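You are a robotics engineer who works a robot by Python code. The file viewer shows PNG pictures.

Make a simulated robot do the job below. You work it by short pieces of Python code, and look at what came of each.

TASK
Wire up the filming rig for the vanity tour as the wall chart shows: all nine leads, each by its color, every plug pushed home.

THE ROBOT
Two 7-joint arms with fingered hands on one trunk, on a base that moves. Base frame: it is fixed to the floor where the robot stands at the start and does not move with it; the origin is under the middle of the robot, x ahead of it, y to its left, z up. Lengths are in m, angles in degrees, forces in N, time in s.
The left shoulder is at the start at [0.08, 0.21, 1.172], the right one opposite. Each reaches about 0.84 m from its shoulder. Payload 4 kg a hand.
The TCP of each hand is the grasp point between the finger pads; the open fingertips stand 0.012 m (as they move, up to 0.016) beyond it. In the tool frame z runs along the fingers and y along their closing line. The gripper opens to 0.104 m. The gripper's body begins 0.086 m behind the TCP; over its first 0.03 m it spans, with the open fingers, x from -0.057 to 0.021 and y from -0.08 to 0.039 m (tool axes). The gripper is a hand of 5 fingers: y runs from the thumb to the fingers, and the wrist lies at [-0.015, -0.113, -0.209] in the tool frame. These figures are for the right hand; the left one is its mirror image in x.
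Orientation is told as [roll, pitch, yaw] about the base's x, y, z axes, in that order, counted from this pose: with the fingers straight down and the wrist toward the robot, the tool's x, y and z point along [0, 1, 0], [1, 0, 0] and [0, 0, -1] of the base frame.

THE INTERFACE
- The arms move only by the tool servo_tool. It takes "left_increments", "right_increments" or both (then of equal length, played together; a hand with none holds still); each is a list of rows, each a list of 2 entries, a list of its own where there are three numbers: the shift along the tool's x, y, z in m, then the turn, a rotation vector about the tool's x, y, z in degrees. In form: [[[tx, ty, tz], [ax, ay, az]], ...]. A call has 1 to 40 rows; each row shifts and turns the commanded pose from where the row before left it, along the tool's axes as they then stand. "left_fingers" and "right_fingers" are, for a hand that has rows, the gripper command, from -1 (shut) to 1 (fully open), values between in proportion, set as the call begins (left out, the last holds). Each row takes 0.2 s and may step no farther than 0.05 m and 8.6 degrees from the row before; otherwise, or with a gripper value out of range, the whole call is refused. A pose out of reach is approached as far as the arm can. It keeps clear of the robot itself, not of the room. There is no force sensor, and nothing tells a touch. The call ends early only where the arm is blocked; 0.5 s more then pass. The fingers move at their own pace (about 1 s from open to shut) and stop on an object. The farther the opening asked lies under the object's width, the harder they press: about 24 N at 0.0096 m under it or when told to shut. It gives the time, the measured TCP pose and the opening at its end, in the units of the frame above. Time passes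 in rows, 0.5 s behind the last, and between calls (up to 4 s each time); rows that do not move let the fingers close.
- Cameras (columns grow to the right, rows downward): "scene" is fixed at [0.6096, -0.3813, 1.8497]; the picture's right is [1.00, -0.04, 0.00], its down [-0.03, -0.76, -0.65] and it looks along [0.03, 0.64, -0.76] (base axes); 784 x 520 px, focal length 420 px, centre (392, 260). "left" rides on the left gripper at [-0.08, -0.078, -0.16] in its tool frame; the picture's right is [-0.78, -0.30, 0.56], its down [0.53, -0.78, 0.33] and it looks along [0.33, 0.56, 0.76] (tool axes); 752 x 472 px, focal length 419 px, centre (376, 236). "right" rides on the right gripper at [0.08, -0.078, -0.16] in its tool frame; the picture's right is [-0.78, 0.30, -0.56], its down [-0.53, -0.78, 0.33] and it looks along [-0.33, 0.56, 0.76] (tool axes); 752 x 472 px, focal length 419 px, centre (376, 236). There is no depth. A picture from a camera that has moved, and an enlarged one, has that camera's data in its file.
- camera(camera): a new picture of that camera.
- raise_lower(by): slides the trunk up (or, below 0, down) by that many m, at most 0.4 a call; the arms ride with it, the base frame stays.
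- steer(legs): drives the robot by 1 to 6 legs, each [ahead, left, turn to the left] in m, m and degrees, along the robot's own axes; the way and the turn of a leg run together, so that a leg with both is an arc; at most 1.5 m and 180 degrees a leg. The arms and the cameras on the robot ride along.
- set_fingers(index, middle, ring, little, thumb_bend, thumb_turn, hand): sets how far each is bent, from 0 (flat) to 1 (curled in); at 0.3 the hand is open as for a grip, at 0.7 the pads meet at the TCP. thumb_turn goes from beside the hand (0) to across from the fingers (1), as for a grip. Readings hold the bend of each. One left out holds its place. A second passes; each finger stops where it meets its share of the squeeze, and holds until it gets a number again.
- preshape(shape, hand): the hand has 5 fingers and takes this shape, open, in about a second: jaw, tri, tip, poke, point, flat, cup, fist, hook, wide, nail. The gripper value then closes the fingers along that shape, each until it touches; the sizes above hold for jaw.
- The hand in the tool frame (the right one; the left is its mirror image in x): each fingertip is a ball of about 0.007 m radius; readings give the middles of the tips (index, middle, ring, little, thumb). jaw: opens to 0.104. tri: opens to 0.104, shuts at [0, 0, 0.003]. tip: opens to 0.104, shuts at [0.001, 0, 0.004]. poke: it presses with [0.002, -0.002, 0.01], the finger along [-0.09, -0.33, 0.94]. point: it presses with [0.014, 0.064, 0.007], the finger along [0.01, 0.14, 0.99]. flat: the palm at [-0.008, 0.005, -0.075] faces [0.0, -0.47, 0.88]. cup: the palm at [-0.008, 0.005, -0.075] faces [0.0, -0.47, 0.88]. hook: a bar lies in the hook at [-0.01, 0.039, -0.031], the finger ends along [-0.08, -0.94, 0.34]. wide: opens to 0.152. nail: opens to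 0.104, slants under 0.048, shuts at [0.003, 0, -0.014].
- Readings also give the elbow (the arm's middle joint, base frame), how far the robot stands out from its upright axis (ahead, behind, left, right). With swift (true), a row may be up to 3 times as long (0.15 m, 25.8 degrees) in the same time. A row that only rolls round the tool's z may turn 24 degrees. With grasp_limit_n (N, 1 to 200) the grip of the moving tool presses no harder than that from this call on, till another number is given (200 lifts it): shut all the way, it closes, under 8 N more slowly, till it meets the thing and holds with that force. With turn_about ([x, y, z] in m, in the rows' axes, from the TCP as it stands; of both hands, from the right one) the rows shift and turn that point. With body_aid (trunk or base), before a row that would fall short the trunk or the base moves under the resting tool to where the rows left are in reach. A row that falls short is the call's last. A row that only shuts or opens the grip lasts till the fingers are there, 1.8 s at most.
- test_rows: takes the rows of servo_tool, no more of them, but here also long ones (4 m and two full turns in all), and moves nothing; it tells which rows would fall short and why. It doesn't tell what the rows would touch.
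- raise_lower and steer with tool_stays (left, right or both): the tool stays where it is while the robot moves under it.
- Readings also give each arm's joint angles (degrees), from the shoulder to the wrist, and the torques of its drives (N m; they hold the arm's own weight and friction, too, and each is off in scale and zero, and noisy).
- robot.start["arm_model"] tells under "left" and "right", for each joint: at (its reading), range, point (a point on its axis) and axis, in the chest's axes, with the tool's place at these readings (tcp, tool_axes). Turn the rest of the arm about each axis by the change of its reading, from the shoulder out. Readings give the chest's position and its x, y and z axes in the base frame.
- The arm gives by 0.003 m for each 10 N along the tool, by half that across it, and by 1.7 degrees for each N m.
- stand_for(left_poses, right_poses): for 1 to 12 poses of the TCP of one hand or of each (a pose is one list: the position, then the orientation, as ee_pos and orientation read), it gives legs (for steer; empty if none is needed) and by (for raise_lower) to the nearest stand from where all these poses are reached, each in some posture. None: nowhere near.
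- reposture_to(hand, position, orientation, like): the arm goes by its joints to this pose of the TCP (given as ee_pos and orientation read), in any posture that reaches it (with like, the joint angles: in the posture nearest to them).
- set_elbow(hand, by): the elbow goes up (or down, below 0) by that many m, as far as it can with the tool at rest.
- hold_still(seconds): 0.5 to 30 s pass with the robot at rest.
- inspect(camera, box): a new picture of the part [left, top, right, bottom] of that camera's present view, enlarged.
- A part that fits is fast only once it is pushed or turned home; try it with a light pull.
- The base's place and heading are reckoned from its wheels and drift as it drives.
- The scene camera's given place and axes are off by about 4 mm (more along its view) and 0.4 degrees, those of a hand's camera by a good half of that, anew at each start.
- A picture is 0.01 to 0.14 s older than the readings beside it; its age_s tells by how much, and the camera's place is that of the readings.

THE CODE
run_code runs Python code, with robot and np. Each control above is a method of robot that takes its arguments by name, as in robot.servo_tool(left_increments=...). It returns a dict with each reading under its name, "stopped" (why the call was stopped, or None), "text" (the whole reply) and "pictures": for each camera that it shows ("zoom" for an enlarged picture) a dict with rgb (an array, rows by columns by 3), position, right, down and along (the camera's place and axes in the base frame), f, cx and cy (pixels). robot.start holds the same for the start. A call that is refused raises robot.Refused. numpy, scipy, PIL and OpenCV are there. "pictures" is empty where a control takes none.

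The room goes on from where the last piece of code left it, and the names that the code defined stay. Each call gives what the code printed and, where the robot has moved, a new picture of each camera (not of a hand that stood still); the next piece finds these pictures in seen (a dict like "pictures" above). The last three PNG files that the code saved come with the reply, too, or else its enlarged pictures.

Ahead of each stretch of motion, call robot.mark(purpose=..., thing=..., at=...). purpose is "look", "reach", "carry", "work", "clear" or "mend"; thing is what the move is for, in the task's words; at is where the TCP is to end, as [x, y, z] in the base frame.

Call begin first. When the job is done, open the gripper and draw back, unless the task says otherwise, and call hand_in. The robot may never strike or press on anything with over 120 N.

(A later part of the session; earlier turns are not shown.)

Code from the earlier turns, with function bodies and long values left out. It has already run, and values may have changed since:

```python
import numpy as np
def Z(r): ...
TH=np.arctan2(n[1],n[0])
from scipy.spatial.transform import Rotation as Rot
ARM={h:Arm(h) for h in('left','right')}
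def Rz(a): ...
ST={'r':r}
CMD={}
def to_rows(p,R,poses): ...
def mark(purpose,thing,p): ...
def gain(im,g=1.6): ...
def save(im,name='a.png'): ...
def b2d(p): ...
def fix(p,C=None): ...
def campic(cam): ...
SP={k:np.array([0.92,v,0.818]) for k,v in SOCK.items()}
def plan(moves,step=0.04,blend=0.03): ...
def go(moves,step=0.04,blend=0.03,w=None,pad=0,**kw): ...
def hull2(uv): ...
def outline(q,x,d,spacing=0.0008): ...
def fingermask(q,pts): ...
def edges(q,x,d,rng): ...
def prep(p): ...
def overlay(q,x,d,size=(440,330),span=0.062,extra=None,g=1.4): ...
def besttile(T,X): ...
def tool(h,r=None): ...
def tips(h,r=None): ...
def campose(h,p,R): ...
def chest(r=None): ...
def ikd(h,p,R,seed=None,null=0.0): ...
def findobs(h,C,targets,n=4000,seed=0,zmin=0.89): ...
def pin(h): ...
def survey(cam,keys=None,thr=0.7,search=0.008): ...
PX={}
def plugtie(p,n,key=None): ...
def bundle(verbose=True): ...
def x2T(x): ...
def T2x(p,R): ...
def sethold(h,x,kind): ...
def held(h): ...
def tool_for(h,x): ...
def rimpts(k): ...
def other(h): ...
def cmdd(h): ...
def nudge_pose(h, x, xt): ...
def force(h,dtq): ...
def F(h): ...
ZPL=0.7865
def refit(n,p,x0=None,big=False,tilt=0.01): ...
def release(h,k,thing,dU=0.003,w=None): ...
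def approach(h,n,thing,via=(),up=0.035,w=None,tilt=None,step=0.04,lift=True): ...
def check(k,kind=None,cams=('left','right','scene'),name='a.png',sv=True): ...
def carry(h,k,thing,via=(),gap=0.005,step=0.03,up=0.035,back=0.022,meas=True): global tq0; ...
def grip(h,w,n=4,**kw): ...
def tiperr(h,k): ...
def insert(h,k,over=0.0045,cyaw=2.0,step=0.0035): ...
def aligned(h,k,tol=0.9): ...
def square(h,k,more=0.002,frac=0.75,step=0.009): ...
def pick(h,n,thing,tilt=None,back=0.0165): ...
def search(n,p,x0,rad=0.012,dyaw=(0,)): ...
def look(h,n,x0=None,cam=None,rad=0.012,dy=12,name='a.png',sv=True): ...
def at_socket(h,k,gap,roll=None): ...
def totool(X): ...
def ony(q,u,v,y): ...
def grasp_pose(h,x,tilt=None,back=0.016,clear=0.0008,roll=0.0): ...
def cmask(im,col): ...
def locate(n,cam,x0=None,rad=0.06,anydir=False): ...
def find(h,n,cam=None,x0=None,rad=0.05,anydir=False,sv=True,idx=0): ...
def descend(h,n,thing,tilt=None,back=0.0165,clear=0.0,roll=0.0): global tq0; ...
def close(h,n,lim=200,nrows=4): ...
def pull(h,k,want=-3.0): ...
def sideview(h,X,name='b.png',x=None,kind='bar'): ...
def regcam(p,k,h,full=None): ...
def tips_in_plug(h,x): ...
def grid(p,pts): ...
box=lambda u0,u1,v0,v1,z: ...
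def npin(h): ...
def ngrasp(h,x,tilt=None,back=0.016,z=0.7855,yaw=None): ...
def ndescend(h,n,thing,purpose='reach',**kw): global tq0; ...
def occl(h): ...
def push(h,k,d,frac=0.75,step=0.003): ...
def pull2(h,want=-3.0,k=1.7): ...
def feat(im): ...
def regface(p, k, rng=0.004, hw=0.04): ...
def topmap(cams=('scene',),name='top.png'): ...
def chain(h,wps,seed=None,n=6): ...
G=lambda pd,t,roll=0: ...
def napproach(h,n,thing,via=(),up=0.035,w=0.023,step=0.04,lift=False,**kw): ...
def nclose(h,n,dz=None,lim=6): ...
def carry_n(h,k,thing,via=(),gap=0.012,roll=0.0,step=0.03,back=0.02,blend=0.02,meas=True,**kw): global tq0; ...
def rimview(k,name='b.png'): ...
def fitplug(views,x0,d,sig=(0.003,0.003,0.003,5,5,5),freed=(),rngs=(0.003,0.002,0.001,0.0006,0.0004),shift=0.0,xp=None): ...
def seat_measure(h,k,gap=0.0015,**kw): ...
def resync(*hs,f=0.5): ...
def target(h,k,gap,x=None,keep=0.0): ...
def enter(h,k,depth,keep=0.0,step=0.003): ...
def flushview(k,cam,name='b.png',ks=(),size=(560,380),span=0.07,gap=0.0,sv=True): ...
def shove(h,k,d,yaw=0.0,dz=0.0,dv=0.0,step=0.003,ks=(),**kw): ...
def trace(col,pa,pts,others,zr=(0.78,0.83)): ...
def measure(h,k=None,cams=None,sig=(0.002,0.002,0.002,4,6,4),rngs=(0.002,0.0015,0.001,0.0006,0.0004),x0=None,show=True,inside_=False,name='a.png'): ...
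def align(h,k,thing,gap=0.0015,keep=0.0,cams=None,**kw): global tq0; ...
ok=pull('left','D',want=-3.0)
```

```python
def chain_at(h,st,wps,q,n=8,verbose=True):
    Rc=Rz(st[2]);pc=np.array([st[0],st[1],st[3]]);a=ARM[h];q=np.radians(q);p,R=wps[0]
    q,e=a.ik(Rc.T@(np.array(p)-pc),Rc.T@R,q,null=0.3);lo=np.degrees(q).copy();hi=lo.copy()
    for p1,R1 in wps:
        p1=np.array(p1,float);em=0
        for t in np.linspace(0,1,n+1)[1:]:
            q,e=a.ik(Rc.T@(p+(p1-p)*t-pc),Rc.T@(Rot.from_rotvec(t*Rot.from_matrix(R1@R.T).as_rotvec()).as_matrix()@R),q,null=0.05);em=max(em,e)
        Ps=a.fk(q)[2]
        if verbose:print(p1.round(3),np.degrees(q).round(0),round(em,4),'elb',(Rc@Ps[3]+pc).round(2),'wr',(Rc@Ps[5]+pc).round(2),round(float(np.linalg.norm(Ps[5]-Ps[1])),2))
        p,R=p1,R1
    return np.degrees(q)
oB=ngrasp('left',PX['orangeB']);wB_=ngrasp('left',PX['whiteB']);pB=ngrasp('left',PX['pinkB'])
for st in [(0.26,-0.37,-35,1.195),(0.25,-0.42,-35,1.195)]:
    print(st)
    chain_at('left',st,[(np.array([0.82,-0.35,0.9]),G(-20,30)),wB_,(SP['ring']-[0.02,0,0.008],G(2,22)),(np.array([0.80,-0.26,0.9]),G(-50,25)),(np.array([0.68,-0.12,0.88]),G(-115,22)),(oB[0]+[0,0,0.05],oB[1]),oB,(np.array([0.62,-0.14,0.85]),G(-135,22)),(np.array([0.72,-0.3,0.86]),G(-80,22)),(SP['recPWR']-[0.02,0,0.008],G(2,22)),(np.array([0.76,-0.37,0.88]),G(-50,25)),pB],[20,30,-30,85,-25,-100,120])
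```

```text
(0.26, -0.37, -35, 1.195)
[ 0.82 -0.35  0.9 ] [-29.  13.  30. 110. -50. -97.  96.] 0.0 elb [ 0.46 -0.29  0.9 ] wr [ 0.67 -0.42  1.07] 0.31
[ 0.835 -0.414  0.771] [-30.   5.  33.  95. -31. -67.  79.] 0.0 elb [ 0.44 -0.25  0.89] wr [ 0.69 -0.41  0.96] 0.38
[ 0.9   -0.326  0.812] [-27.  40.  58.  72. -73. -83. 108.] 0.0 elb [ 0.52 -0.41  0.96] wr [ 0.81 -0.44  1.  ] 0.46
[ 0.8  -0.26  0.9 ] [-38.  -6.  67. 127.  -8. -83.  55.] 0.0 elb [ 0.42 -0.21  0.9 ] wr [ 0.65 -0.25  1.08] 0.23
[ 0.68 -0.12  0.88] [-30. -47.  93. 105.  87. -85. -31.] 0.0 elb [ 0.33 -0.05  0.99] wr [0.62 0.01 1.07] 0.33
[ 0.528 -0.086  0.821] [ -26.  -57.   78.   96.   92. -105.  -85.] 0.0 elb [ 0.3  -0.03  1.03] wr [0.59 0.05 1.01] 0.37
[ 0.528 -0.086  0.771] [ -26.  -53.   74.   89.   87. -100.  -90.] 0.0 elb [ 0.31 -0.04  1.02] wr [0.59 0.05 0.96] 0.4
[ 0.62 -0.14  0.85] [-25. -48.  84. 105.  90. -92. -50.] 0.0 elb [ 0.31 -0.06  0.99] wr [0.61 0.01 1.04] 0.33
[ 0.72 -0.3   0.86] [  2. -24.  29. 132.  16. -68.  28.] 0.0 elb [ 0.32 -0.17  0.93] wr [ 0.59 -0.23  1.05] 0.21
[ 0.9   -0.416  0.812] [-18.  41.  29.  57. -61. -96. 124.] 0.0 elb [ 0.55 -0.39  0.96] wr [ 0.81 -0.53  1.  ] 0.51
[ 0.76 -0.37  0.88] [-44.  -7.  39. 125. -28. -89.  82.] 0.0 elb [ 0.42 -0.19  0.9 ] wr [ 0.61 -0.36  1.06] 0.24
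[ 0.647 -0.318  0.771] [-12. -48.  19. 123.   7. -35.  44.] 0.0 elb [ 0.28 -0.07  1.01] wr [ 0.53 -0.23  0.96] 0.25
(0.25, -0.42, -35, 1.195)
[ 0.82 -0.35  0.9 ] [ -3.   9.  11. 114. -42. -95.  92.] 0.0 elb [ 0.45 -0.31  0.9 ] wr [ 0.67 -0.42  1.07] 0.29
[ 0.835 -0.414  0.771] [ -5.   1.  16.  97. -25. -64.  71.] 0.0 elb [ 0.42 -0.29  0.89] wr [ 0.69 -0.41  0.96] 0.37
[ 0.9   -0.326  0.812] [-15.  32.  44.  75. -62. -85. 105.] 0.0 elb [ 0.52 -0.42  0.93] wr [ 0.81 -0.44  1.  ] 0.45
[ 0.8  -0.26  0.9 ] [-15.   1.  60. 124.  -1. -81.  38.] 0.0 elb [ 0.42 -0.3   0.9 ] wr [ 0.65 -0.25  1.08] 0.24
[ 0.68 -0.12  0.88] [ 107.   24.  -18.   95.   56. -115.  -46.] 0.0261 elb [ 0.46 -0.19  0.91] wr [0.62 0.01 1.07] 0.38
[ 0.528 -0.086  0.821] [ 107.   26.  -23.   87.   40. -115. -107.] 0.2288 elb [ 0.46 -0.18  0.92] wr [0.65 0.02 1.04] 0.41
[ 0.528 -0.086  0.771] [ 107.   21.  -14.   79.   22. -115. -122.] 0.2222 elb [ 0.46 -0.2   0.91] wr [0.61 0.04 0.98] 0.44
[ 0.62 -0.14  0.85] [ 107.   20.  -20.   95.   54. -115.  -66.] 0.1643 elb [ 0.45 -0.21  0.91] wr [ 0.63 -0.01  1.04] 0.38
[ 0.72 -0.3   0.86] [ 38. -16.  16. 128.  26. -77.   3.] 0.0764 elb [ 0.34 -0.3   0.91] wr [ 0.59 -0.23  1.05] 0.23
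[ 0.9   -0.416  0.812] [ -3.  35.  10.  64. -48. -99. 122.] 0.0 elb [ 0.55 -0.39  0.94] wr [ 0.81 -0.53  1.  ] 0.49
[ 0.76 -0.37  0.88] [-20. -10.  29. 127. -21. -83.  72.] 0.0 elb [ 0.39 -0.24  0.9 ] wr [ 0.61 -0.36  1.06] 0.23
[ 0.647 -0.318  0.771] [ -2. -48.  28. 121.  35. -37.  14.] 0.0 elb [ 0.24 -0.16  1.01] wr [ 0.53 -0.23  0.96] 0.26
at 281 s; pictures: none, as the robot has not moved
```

```python
print(robot.start['text'][:3000] if 'text' in robot.start else robot.start.keys())
q=fix(campic('scene'))
im=Z(robot.inspect(camera='scene',box=[230,330,520,520]));save(gain(im['rgb'],1.8),'a.png')
print(tips('right'))
st=(0.233,-0.22,-32,1.195)
print(b2d(np.r_[ST['r']['robot x, y, heading'][:2],0]),ST['r']['robot x, y, heading'][2]-np.degrees(TH))
for roll in (0,-12,-22):
    print('roll',roll)
    chain_at('left',st,[tool('left'),(np.array([0.82,-0.33,0.9]),G(-30,25)),wB_,(SP['ring']-[0.02,0,0.008],G(2,22,roll)),(np.array([0.80,-0.26,0.9]),G(-50,25)),(np.array([0.68,-0.12,0.88]),G(-115,22)),(oB[0]+[0,0,0.05],oB[1]),oB],ST['r']['left_joint angles'])
```

```text
clock: 0.0
left_ee_pos: [0.4459, 0.2198, 0.9524]
left_orientation: [0.0, 0.0, -0.1]
left_width: 0.1036
left_shape: jaw
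left_bend: [0.3, 0.3, 0.3, 0.3, 0.3, 0.97]
left_fingertips: [[-0.0061, 0.0581, 0.0031], [0.0108, 0.0586, 0.0044], [0.0283, 0.0597, 0.0004], [0.0427, 0.0565, -0.019], [-0.0004, -0.0594, 0.0023]]
left_joint angles: [3.7, 26.3, 2.1, 123.0, 2.9, -112.4, -4.0]
left_joint torques: [0.09, 8.88, -0.64, 2.87, -0.12, 0.98, -0.02]
left_elbow: [0.1945, 0.2202, 0.8934]
right_ee_pos: [0.5003, -0.2522, 0.9974]
right_orientation: [0.0, 0.0, 0.0]
right_width: 0.1038
right_shape: jaw
right_bend: [0.3, 0.3, 0.3, 0.3, 0.3, 0.97]
right_fingertips: [[0.0062, 0.0575, 0.003], [-0.0114, 0.0592, 0.004], [-0.0284, 0.059, 0.0001], [-0.043, 0.0563, -0.0199], [-0.0009, -0.0591, 0.0019]]
right_joint angles: [5.1, 41.7, 6.8, 110.0, 2.7, -115.1, -9.7]
right_joint torques: [-0.22, 7.3, 0.14, 2.15, 0.18, 1.01, 0.06]
right_elbow: [0.2628, -0.2225, 0.9363]
trunk travel left (down, up): [-0.547, 0.293]
robot x, y, heading: [-0.0006, 0.0005, -0.1]
stands out: [0.576, 0.27, 0.282, 0.315]
chest position: [0.0014, 0.0006, 1.1732]
chest axes: [[1.0, 0.0, -0.0024], [0.0, 1.0, 0.0001], [0.0024, -0.0001, 1.0]]
[[ 0.7233 -0.5409  0.9273]
 [ 0.6963 -0.5911  0.9361]
 [ 0.6956 -0.6062  0.9241]
 [ 0.6965 -0.6172  0.9165]
 [ 0.6754 -0.5436  0.9181]]
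[ 0.2324 -0.2155  0.0001] -32.19683298698427
roll 0
[ 0.901 -0.197  0.824] [-28.  41.  50.  63. -80. -80. 126.] 0.0 elb [ 0.49 -0.25  0.96] wr [ 0.78 -0.33  0.98] 0.49
[ 0.82 -0.33  0.9 ] [-54.  46.  61.  86. -74. -79.  87.] 0.0 elb [ 0.41 -0.29  0.98] wr [ 0.67 -0.38  1.08] 0.41
[ 0.835 -0.414  0.771] [-46.  37.  53.  64. -61. -59.  85.] 0.0 elb [ 0.43 -0.25  0.95] wr [ 0.69 -0.41  0.96] 0.49
[ 0.9   -0.326  0.812] [-20.  60.  47.  27. -82. -88. 136.] 0.0 elb [ 0.55 -0.29  1.04] wr [ 0.81 -0.44  1.  ] 0.57
[ 0.8  -0.26  0.9 ] [-57.  27.  66. 109. -44. -77.  57.] 0.0 elb [ 0.39 -0.21  0.93] wr [ 0.65 -0.25  1.08] 0.31
[ 0.68 -0.12  0.88] [-41. -24.  84. 121.  57. -86. -10.] 0.0 elb [0.35 0.03 0.92] wr [0.62 0.01 1.07] 0.26
[ 0.528 -0.086  0.821] [-33. -46.  64. 115.  82. -93. -59.] 0.0 elb [0.3  0.11 0.99] wr [0.59 0.05 1.01] 0.29
[ 0.528 -0.086  0.771] [-31. -43.  58. 107.  78. -88. -65.] 0.0 elb [0.3  0.1  0.98] wr [0.59 0.05 0.96] 0.32
roll -12
[ 0.901 -0.197  0.824] [-28.  41.  50.  63. -80. -80. 126.] 0.0 elb [ 0.49 -0.25  0.96] wr [ 0.78 -0.33  0.98] 0.49
[ 0.82 -0.33  0.9 ] [-54.  46.  61.  86. -74. -79.  87.] 0.0 elb [ 0.41 -0.29  0.98] wr [ 0.67 -0.38  1.08] 0.41
[ 0.835 -0.414  0.771] [-46.  37.  53.  64. -61. -59.  85.] 0.0 elb [ 0.43 -0.25  0.95] wr [ 0.69 -0.41  0.96] 0.49
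[ 0.9   -0.326  0.812] [-26.  57.  57.  44. -77. -81. 127.] 0.0 elb [ 0.53 -0.3   1.02] wr [ 0.81 -0.4   1.02] 0.54
[ 0.8  -0.26  0.9 ] [-59.  30.  69. 109. -45. -76.  56.] 0.0 elb [ 0.39 -0.23  0.93] wr [ 0.65 -0.25  1.08] 0.31
[ 0.68 -0.12  0.88] [-41. -27.  83. 121.  59. -83.  -8.] 0.0 elb [0.35 0.04 0.93] wr [0.62 0.01 1.07] 0.26
[ 0.528 -0.086  0.821] [-33. -46.  64. 115.  82. -93. -59.] 0.0 elb [0.3  0.11 0.99] wr [0.59 0.05 1.01] 0.29
[ 0.528 -0.086  0.771] [-31. -43.  58. 107.  78. -88. -65.] 0.0 elb [0.3  0.1  0.98] wr [0.59 0.05 0.96] 0.32
roll -22
[ 0.901 -0.197  0.824] [-28.  41.  50.  63. -80. -80. 126.] 0.0 elb [ 0.49 -0.25  0.96] wr [ 0.78 -0.33  0.98] 0.49
[ 0.82 -0.33  0.9 ] [-54.  46.  61.  86. -74. -79.  87.] 0.0 elb [ 0.41 -0.29  0.98] wr [ 0.67 -0.38  1.08] 0.41
[ 0.835 -0.414  0.771] [-46.  37.  53.  64. -61. -59.  85.] 0.0 elb [ 0.43 -0.25  0.95] wr [ 0.69 -0.41  0.96] 0.49
[ 0.9   -0.326  0.812] [-29.  57.  64.  54. -70. -77. 120.] 0.0 elb [ 0.51 -0.31  1.02] wr [ 0.81 -0.36  1.03] 0.52
[ 0.8  -0.26  0.9 ] [-60.  31.  71. 109. -46. -75.  55.] 0.0 elb [ 0.39 -0.23  0.93] wr [ 0.65 -0.25  1.08] 0.31
[ 0.68 -0.12  0.88] [-42. -29.  82. 121.  60. -82.  -7.] 0.0 elb [0.35 0.05 0.93] wr [0.62 0.01 1.07] 0.26
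[ 0.528 -0.086  0.821] [-33. -46.  64. 115.  82. -93. -59.] 0.0 elb [0.3  0.11 0.99] wr [0.59 0.05 1.01] 0.29
[ 0.528 -0.086  0.771] [-31. -43.  58. 107.  78. -88. -65.] 0.0 elb [0.3  0.1  0.98] wr [0.59 0.05 0.96] 0.32
at 281 s; pictures: a.png
```

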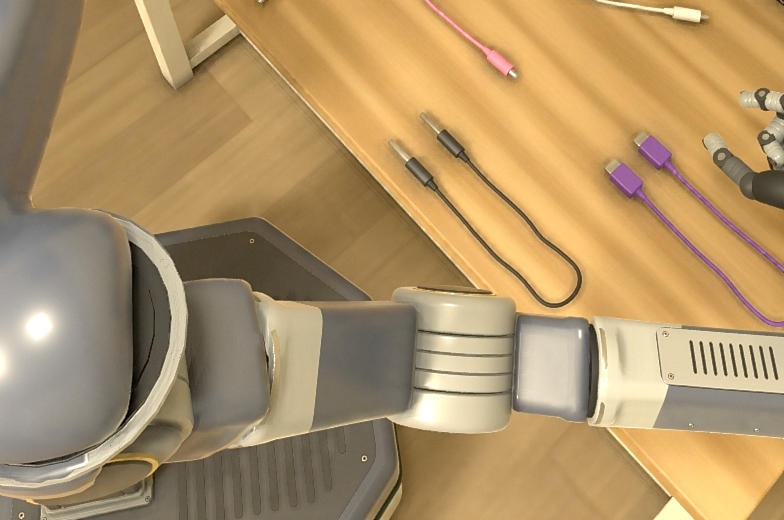

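```python
p,R=tool('left');resync('left')
mark('reach','white lead, round plug',wB_[0])
r=go({'left':[(p+[-0.008,0,0.03],R),(p+[-0.04,-0.01,0.065],R),(np.array([0.825,-0.34,0.895]),G(-35,26))]},step=0.04,blend=0.025)
r=robot.preshape(shape='nail',hand='left');ST['r']=r
r=napproach('left','whiteB','white lead, round plug',back=0.0185,step=0.03)
im=look('left','whiteB',rad=0.01)
```

```text
left rows 10 at [ 0.8241 -0.3383  0.8943] err mm [-0.9  1.7 -0.7] deg [-0.   -0.   -0.36] w 0.0247 q [12, 35, -40, 88, -23, -106, 111] elb z 0.9416
left rows 8 at [ 0.8341 -0.4132  0.8074] err mm [ 0.5 -1.2  1.4] deg [-0.08 -0.06  0.26] w 0.0239 q [8, 35, -42, 70, -18, -84, 107] elb z 0.9385
whiteB left [  0.8412  -0.4247 -54.3084] [(85, 85)] shift [-0.7 -0.5] -0.4
at 287 s; pictures: scene, left, a.png
```

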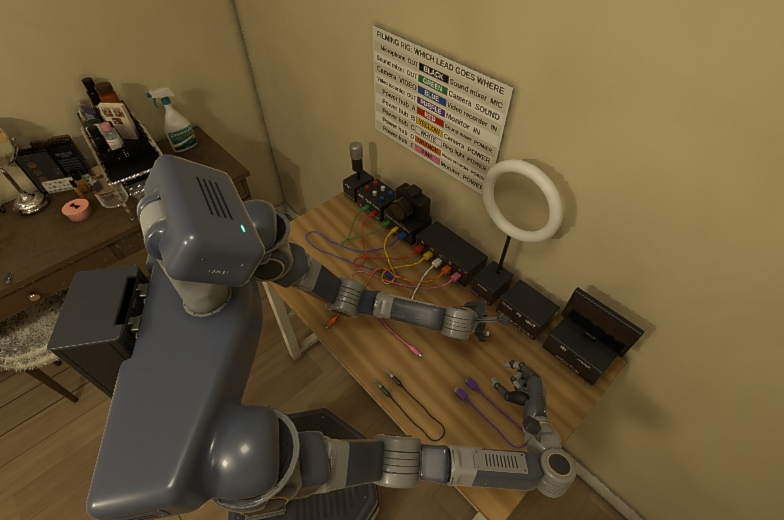

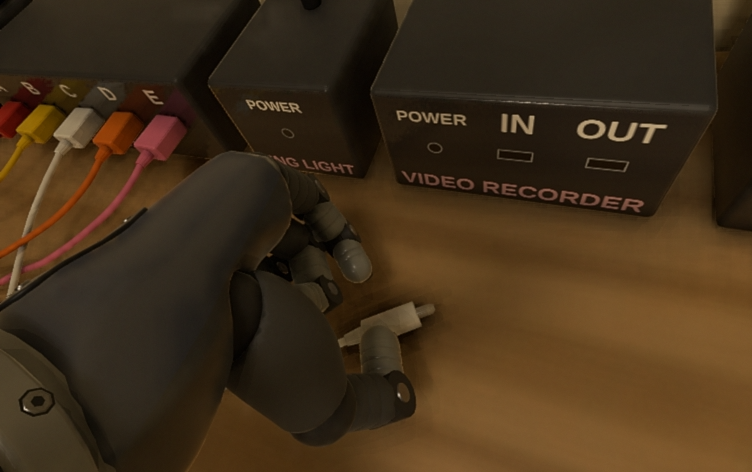

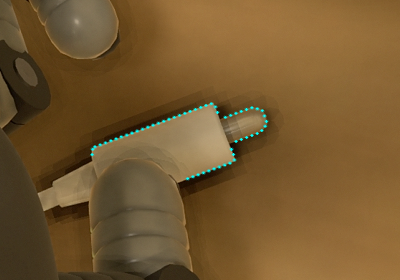

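```python
r=ndescend('left','whiteB','white lead, round plug',back=0.0185)
x=nclose('left','whiteB')
```

```text
left rows 5 at [ 0.833  -0.4113  0.7733] err mm [0.  1.1 2.3] deg [-0.16 -0.12  0.15] w 0.0247 q [9, 33, -44, 66, -19, -79, 110] elb z 0.9365
tips [[0.8466, -0.3977, 0.7867], [0.8155, -0.4198, 0.7885]] F [ 0.2  0.1 -4.2] [[-0.0022, 0.019, -0.0135], [0.0078, -0.0028, -0.047], [0.0247, -0.0071, -0.0547], [0.0375, -0.0081, -0.0615], [-0.0026, -0.0192, -0.0153]]
left rows 1 at [ 0.8336 -0.4112  0.7729] err mm [0.6 1.2 2.4] deg [-0.1  -0.2   0.25] w 0.0087 q [8, 33, -44, 66, -19, -79, 110] elb z 0.9366
[-0.0037, 0.0102, -0.0141] [-0.0036, -0.0131, -0.0153] F [ 0.4 -0.8 -5.6]

plug [  0.8391  -0.4246   0.7867 -55.4322  -0.9311  -0.4498] [(89, 86)] vs guess [-2.1  0.2  0.2 -1.1 -0.9 -0.4]
[[-16.3, 13.1, 0.5], [-16.3, -10.2, 1.4]]
at 290 s; pictures: scene, left, g.png
```

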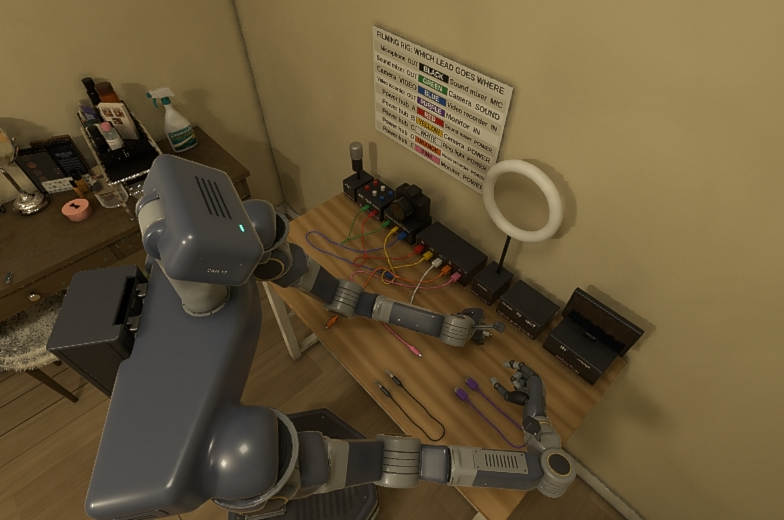

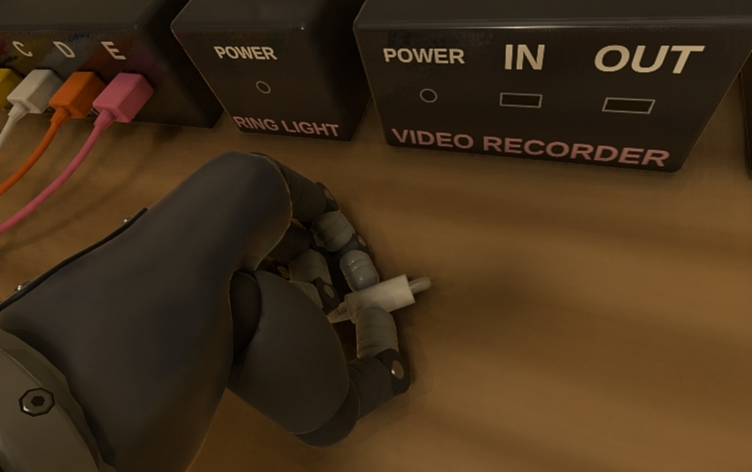

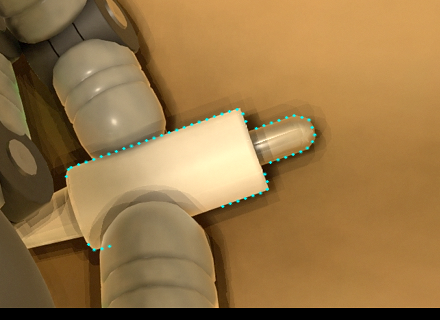

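```python
p,R=cmdd('left');mark('carry','white lead, round plug to ring light POWER',SP['ring']-[0.04,0,0.008])
r=go({'left':[(p+[0,0,0.03],R)]},step=0.01,w={'left':0.0},grasp_limit_n=11)
x=carry_n('left','ring','white lead, round plug to ring light POWER',via=[(np.array([0.838,-0.37,0.818]),G(-30,22,-6))],gap=0.008,roll=-12,back=0.014,step=0.025)
```

```text
left rows 6 at [ 0.8337 -0.4119  0.8003] err mm [ 0.7  0.5 -0.2] deg [0.08 0.06 0.15] w 0.0065 q [8, 34, -43, 70, -18, -83, 107] elb z 0.9392
to [ 0.8891 -0.3262  0.8059] y axis [-0.0239  0.9779 -0.2079] z axis [ 0.3927 -0.182  -0.9015]
left rows 16 at [ 0.8893 -0.3251  0.8043] err mm [ 0.2  1.2 -1.6] deg [0.1  0.04 0.13] w 0.0065 q [3, 47, -24, 49, -14, -100, 145] elb z 0.9771
 left reg [-1.4 -0.3] mm (face 0.72) right reg [-0.2  1.7] mm (face 0.74)
plug [  0.9045  -0.3258   0.8178  -2.7349   0.998  -12.7454] [(87, 79), (38, 38)] vs guess [ 1.3 -0.7 -0.9 -2.9  1.  -0.3]
  tip - socket mm [-6.54  0.02 -2.35] body gap 15.53
[[-18.3, 12.7, 1.4], [-17.0, -10.3, 1.7]]
at 295 s; pictures: scene, left, a.png
```

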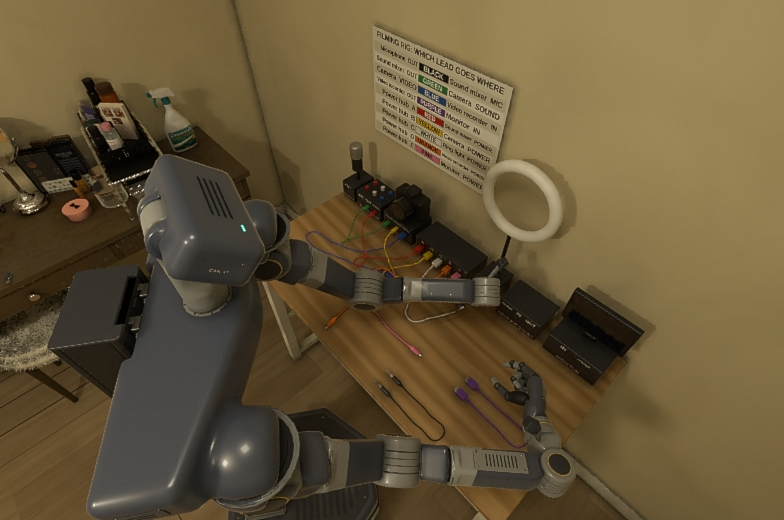

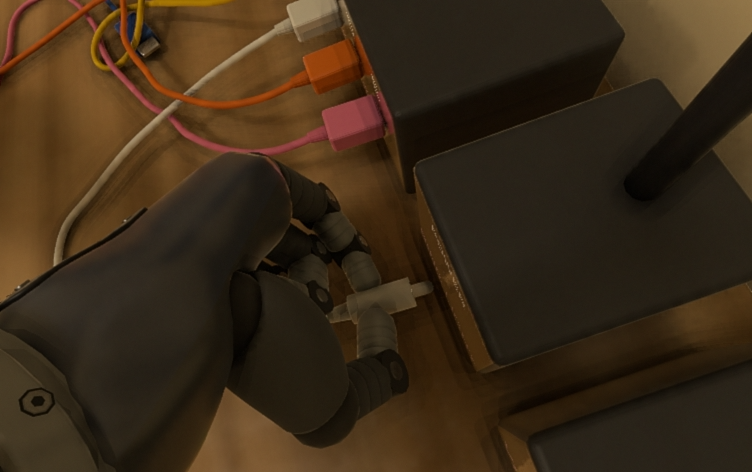

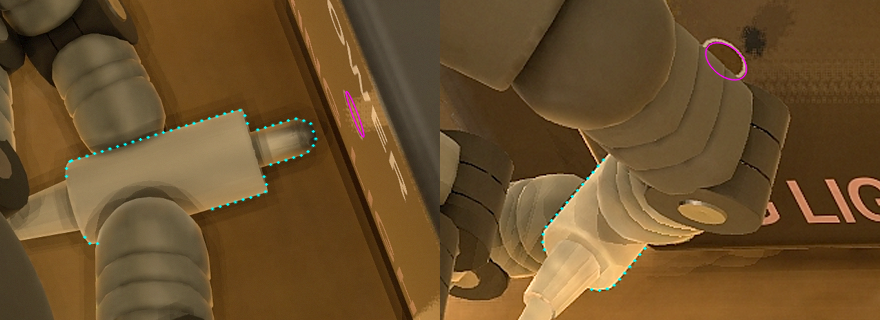

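```python
x=align('left','ring','white lead, round plug into ring light POWER',gap=0.0025,keep=0.3,cams=('left','right','scene'),w={'left':0.0},grasp_limit_n=15)
```

```text
left rows 2 at [ 0.8936 -0.327   0.8066] err mm [ 0.7  0.1 -1.9] deg [0.24 0.14 0.05] w 0.0068 q [3, 49, -24, 46, -14, -100, 146] elb z 0.9855
 left reg [-0.2 -0.2] mm (face 0.68) right reg [0.3 0.1] mm (face 0.68) scene reg [0. 0.] mm (fixed)
plug [  0.909   -0.3244   0.8207   4.4158  -0.4627 -19.1117] [(90, 84), (40, 40), (71, 51)] vs guess [ 0.5  1.7  0.5  5.2 -0.8 -6.4]
  tip - socket mm [-2.07  2.48  0.4 ] body gap 11.04
[[-17.1, 10.7, 0.1], [-17.9, -11.8, -0.7]]
at 296 s; pictures: scene, left, a.png
```

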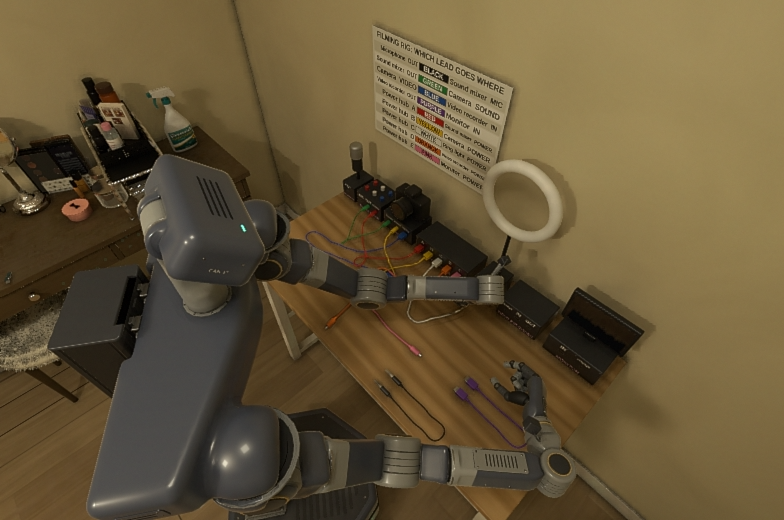

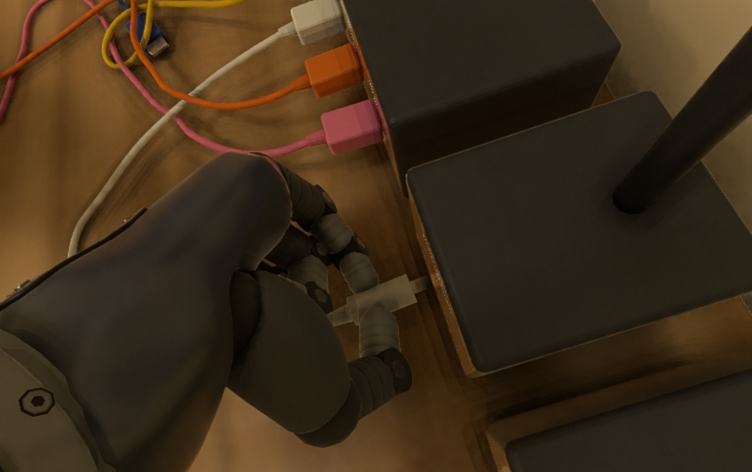

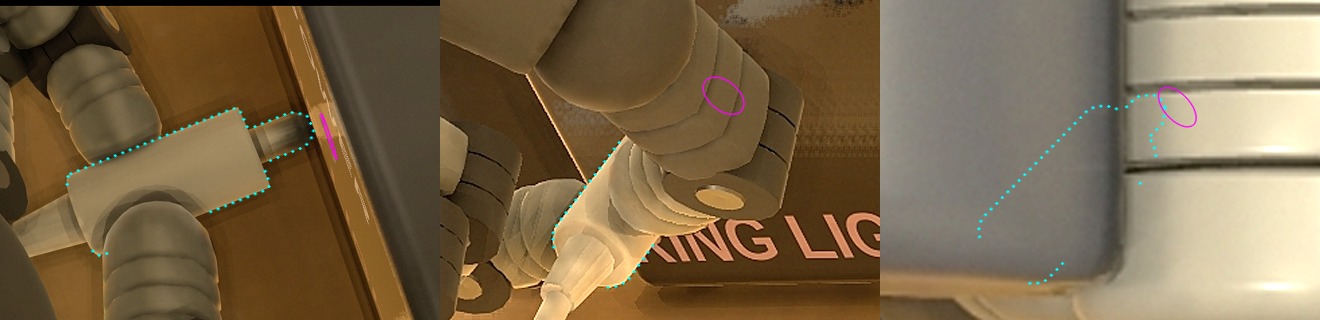

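```python
x=measure('left','ring',cams=('left','right'),x0=np.r_[ST['x'][:5],-13],rngs=(0.002,0.001,0.0006,0.0004),sig=(0.002,0.002,0.002,4,4,0.5));print(tips_in_plug('left',x))
```

```text
left reg [-0.2 -0.2] mm (face 0.68) right reg [0.3 0.1] mm (face 0.68)
plug [  0.9089  -0.3244   0.8205   4.4538  -0.8656 -13.0175] [(90, 79), (40, 40)] vs guess [-0.   0.1 -0.2  0.  -0.4 -0. ]
  tip - socket mm [-2.09  2.54  0.15] body gap 11.06
[[-17.   10.5  -0.9]
 [-17.9 -11.9   0.6]]
at 296 s; pictures: a.png
```

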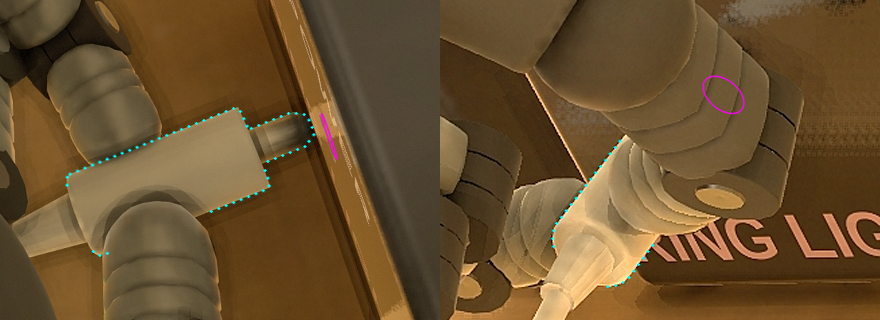

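```python
x=align('left','ring','white lead, round plug into ring light POWER',gap=0.0016,keep=0.0,cams=('left','right'))
```

```text
left rows 6 at [ 0.8939 -0.3275  0.8057] err mm [ 0.4  0.3 -2.3] deg [-0.06  0.4   0.23] w 0.0068 q [4, 47, -25, 49, -14, -99, 142] elb z 0.9764
 left reg [0.3 1.1] mm (face 0.64) right reg [0.3 0.1] mm (face 0.70)
plug [  0.9093  -0.3263   0.8201  -0.1931   0.1415 -17.8409] [(91, 85), (36, 36)] vs guess [-0.1 -0.  -0.2 -0.2  0.1 -4.8]
  tip - socket mm [-1.74 -0.07 -0.18] body gap 10.74
[[-18.3, 10.4, 0.9], [-17.9, -11.7, -0.4]]
at 298 s; pictures: scene, left, a.png
```

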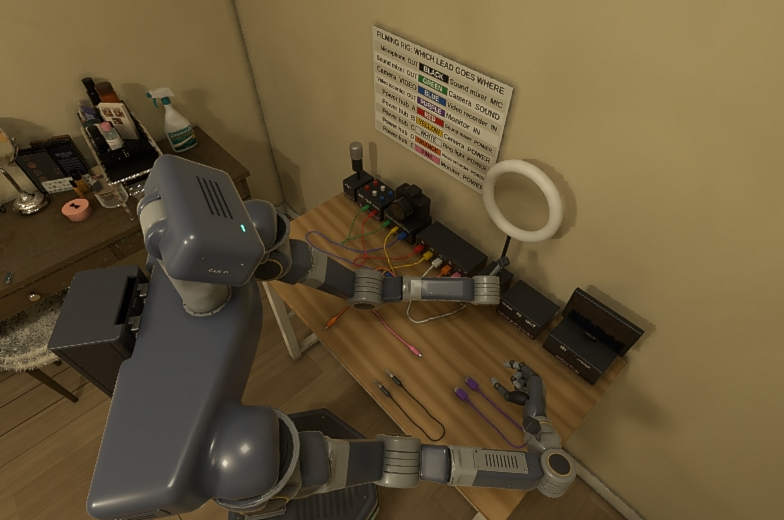

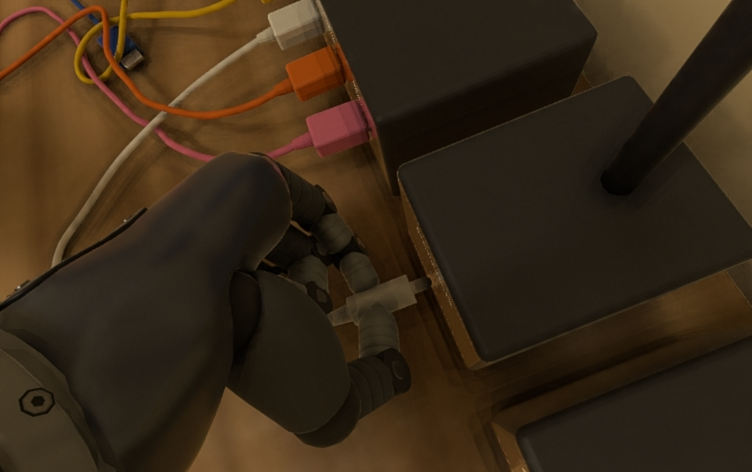

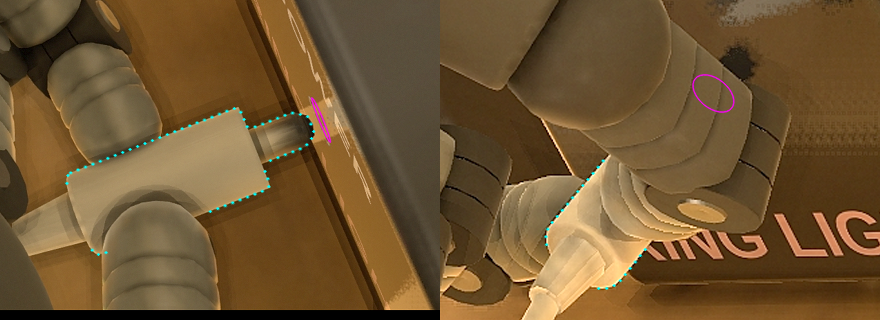

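```python
x=enter('left','ring',0.0045)
```

```text
left rows 5 at [ 0.8993 -0.3266  0.8063] err mm [-0.4  1.1 -2. ] deg [-0.06  0.26  0.13] w 0.0069 q [4, 48, -25, 48, -14, -98, 142] elb z 0.9797
F [ 2.9 -0.7 -0.3]
 left reg [-0.4  0.1] mm (face 0.58) right reg [0.3 0.1] mm (face 0.68)
plug [  0.9128  -0.3261   0.8206  -1.3225   0.9757 -15.8071] [(79, 70), (40, 40)] vs guess [-1.3  0.1  0.3 -1.3  1.   2. ]
  tip - socket mm [ 1.82 -0.11  0.47] body gap 7.18
[[-15.4, 10.6, 0.4], [-16.4, -11.4, 1.0]]
at 300 s; pictures: scene, left, b.png
```

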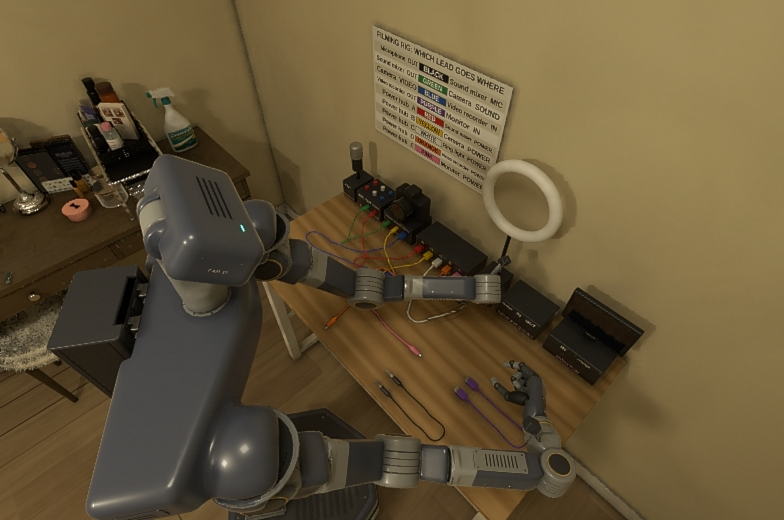

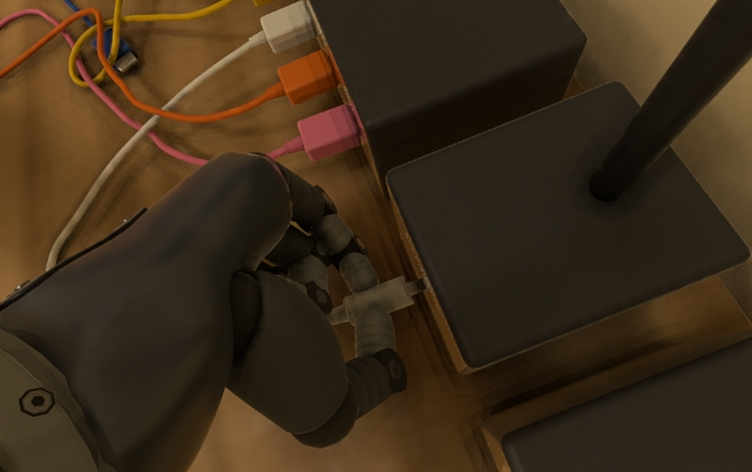

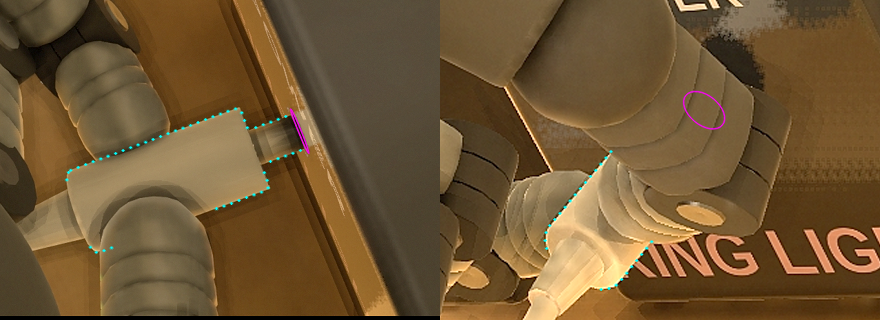

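```python
r=shove('left','ring',0.0125,2.0,0.0008,w={'left':0.0},grasp_limit_n=200)
x=seat_measure('left','ring',name='a.png')
```

```text
left rows 7 at [ 0.9067 -0.3268  0.807 ] err mm [-5.5  1.7 -2.1] deg [ 0.13  0.26 -0.27] w 0.0061 q [3, 51, -24, 42, -14, -97, 144] elb z 0.9894
F [12.5 -1.3  0.4] tips [[0.9047, -0.3157, 0.8186], [0.9021, -0.3356, 0.8247]]
ring right reg 0.62
 left reg None mm (none) right reg [0.1 1. ] mm (face 0.62)
plug [  0.9206  -0.3258   0.8205  -0.1512   0.8722 -17.2616] [(52, 45), (36, 36)] vs guess [ 2.1  0.4  0.2 -0.2  0.9 -1.5]
  tip - socket mm [9.58 0.38 0.36] body gap -0.58
[[-15.9, 10.1, 1.4], [-18.4, -10.7, 1.4]]
at 301 s; pictures: scene, left, b.png, a.png
```

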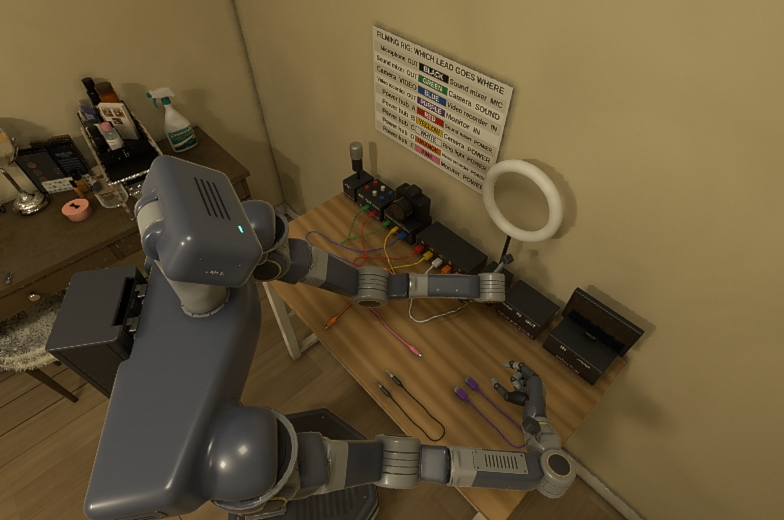

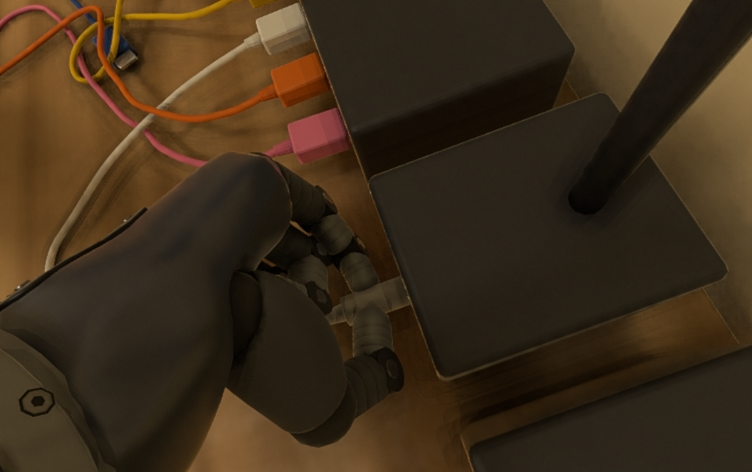

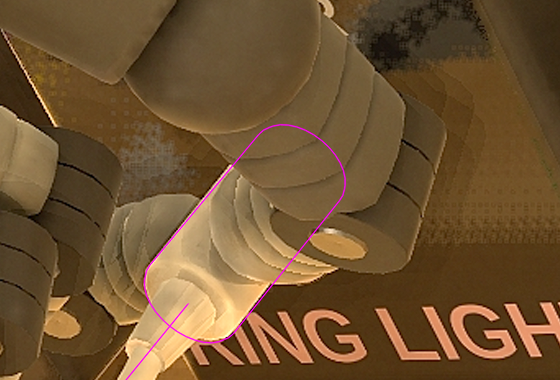

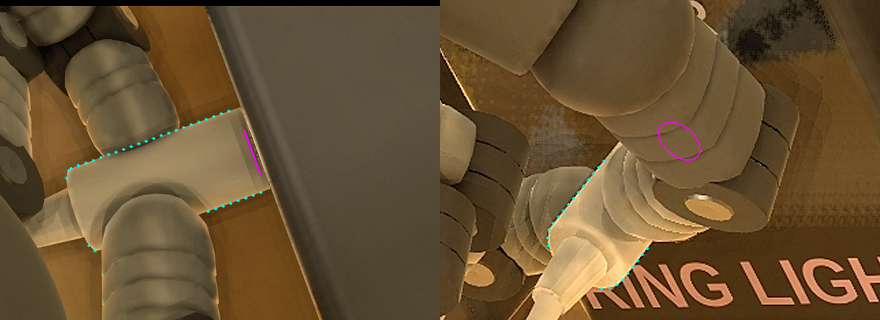

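```python
f=pull2('left',-3.5,1.55)
x=seat_measure('left','ring',name='a.png')
if SP['ring'][0]-x[0]<0.001: r=release('left','ring','white lead, round plug',dU=0.002,w=0.022)
a=look('left','orangeB',cam='scene',rad=0.012,name='b.png')
oB=ngrasp('left',PX['orangeB'],back=0.0185)
p,R=tool('left')
wp=[(p+[-0.010,0.006,0.028],R),(p+[-0.04,0.015,0.06],R),(np.array([0.79,-0.22,0.885]),G(-55,22)),(np.array([0.68,-0.11,0.875]),G(-115,22)),(oB[0]+[0.02,0,0.07],G(-160,22)),(oB[0]+[0,0,0.035],oB[1]),oB]
s=chain('left',wp)
t=robot.test_rows(left_increments=to_rows(*CMD['left'],plan({'left':wp},0.04,0.025)['left']));print(t['text'])
```

```text
left rows 5 at [ 0.9043 -0.3276  0.8084] err mm [ 2.4  0.8 -0.7] deg [ 0.03 -0.03 -0.31] w 0.0048 q [3, 50, -24, 45, -14, -98, 144] elb z 0.9849
pull F [-3.   1.  -0.3]
 left reg None mm (face 0.29) right reg [-0.5  0.4] mm (face 0.63)
plug [  0.9206  -0.3258   0.8207   1.6725  -0.0135 -17.334 ] [(52, 43), (38, 35)] vs guess [ 2.1  0.4  0.5  1.7 -0.  -0.1]
  tip - socket mm [9.56 0.68 0.47] body gap -0.56
[[-17.0, 10.5, 2.3], [-18.5, -11.6, 1.2]]
left rows 1 at [ 0.9042 -0.3272  0.8059] err mm [ 0.3  1.3 -3.2] deg [ 0.13  0.07 -0.13] w 0.0235 q [3, 50, -24, 45, -14, -98, 144] elb z 0.9874
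orangeB scene [   0.5156   -0.088  -167.0459] [(104, 98)] shift [-0. -0.] -0.0
[ 0.894 -0.321  0.834] [   4.   49.  -24.   52.  -15. -103.  142.] 0.0 elb [ 0.6  -0.18  0.98] wr [ 0.8  -0.4   1.04]
[ 0.864 -0.312  0.866] [   5.   45.  -25.   64.  -16. -112.  140.] 0.0001 elb [ 0.59 -0.16  0.97] wr [ 0.77 -0.39  1.07]
[ 0.79  -0.22   0.885] [ 41.  11. -41. 114. -20. -89.  71.] 0.0001 elb [ 0.45 -0.06  0.9 ] wr [ 0.64 -0.21  1.07]
[ 0.68  -0.11   0.875] [  72.   -0.  -12.  120.   43. -105.  -27.] 0.0001 elb [ 0.39 -0.09  0.9 ] wr [0.62 0.02 1.06]
[ 0.55  -0.085  0.841] [  47.   -1.   24.  117.   47. -115.  -71.] 0.1554 elb [ 0.39 -0.1   0.9 ] wr [0.6  0.07 1.04]
[ 0.53  -0.085  0.806] [ -15.  -26.   62.  113.   65. -111.  -67.] 0.0001 elb [0.3  0.01 0.93] wr [0.59 0.05 0.99]
[ 0.53  -0.085  0.771] [ -13.  -27.   57.  107.   63. -105.  -71.] 0.0001 elb [0.3  0.01 0.93] wr [0.59 0.05 0.96]
every row is in reach
left fingertips at the last pose, as now bent (base frame): [[0.475, 0.271, 0.783], [0.47, 0.305, 0.813], [0.48, 0.32, 0.817], [0.486, 0.332, 0.818], [0.443, 0.294, 0.785]]
at 304 s; pictures: scene, left, a.png, b.png
```

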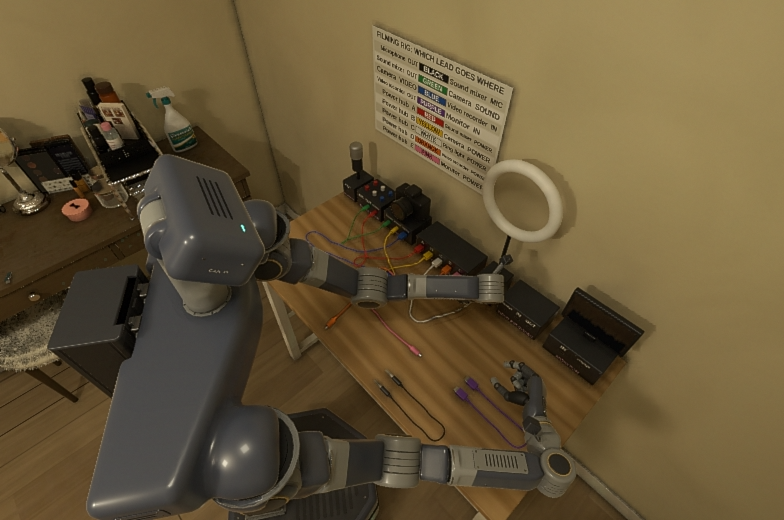

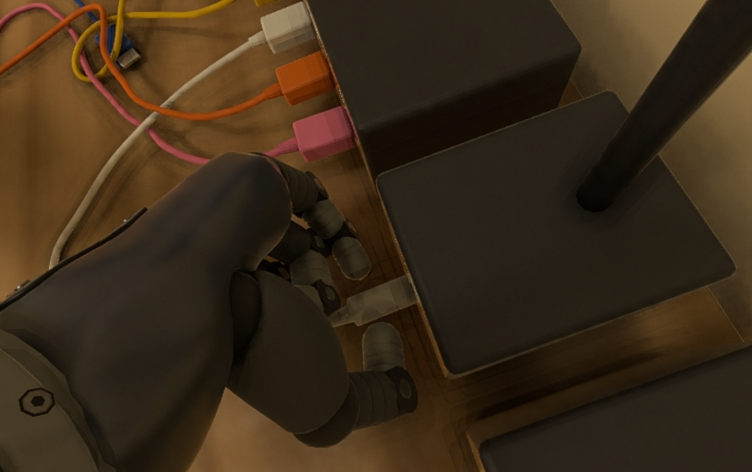

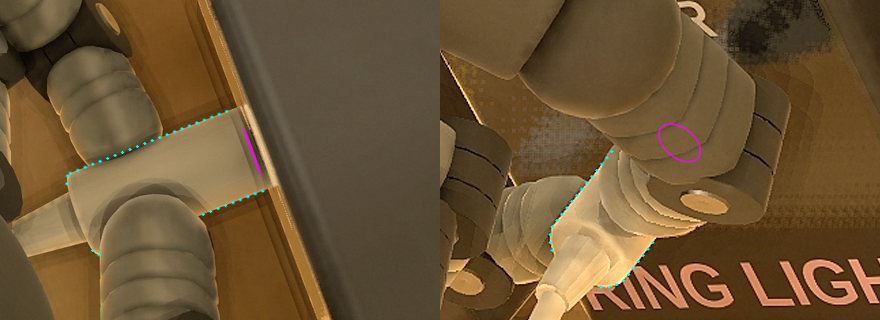

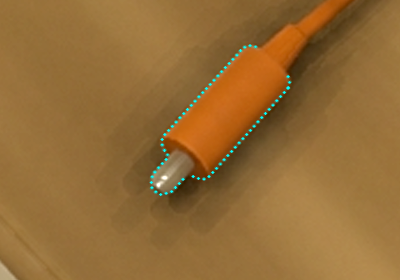

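```python
mark('reach','orange lead, round plug',oB[0]);resync('left')
wp=[(p+[-0.010,0.006,0.028],R),(p+[-0.04,0.015,0.06],R),(np.array([0.79,-0.22,0.885]),G(-55,22)),(np.array([0.68,-0.11,0.87]),G(-112,22)),(oB[0]+[0.03,0,0.062],G(-152,22)),(oB[0]+[0,0,0.035],oB[1])]
r=go({'left':wp},step=0.04,blend=0.025,w={'left':0.023})
im=look('left','orangeB',rad=0.01)
```

```text
left rows 27 at [ 0.5299 -0.0854  0.8073] err mm [-0.2 -0.3  1.3] deg [-0.19 -0.04 -0.02] w 0.0228 q [-19, -30, 64, 113, 69, -107, -65] elb z 0.937
orangeB left [   0.5177   -0.0874 -167.2842] [(81, 79)] shift [2.1 0.5] -0.2
at 311 s; pictures: scene, left, a.png
```

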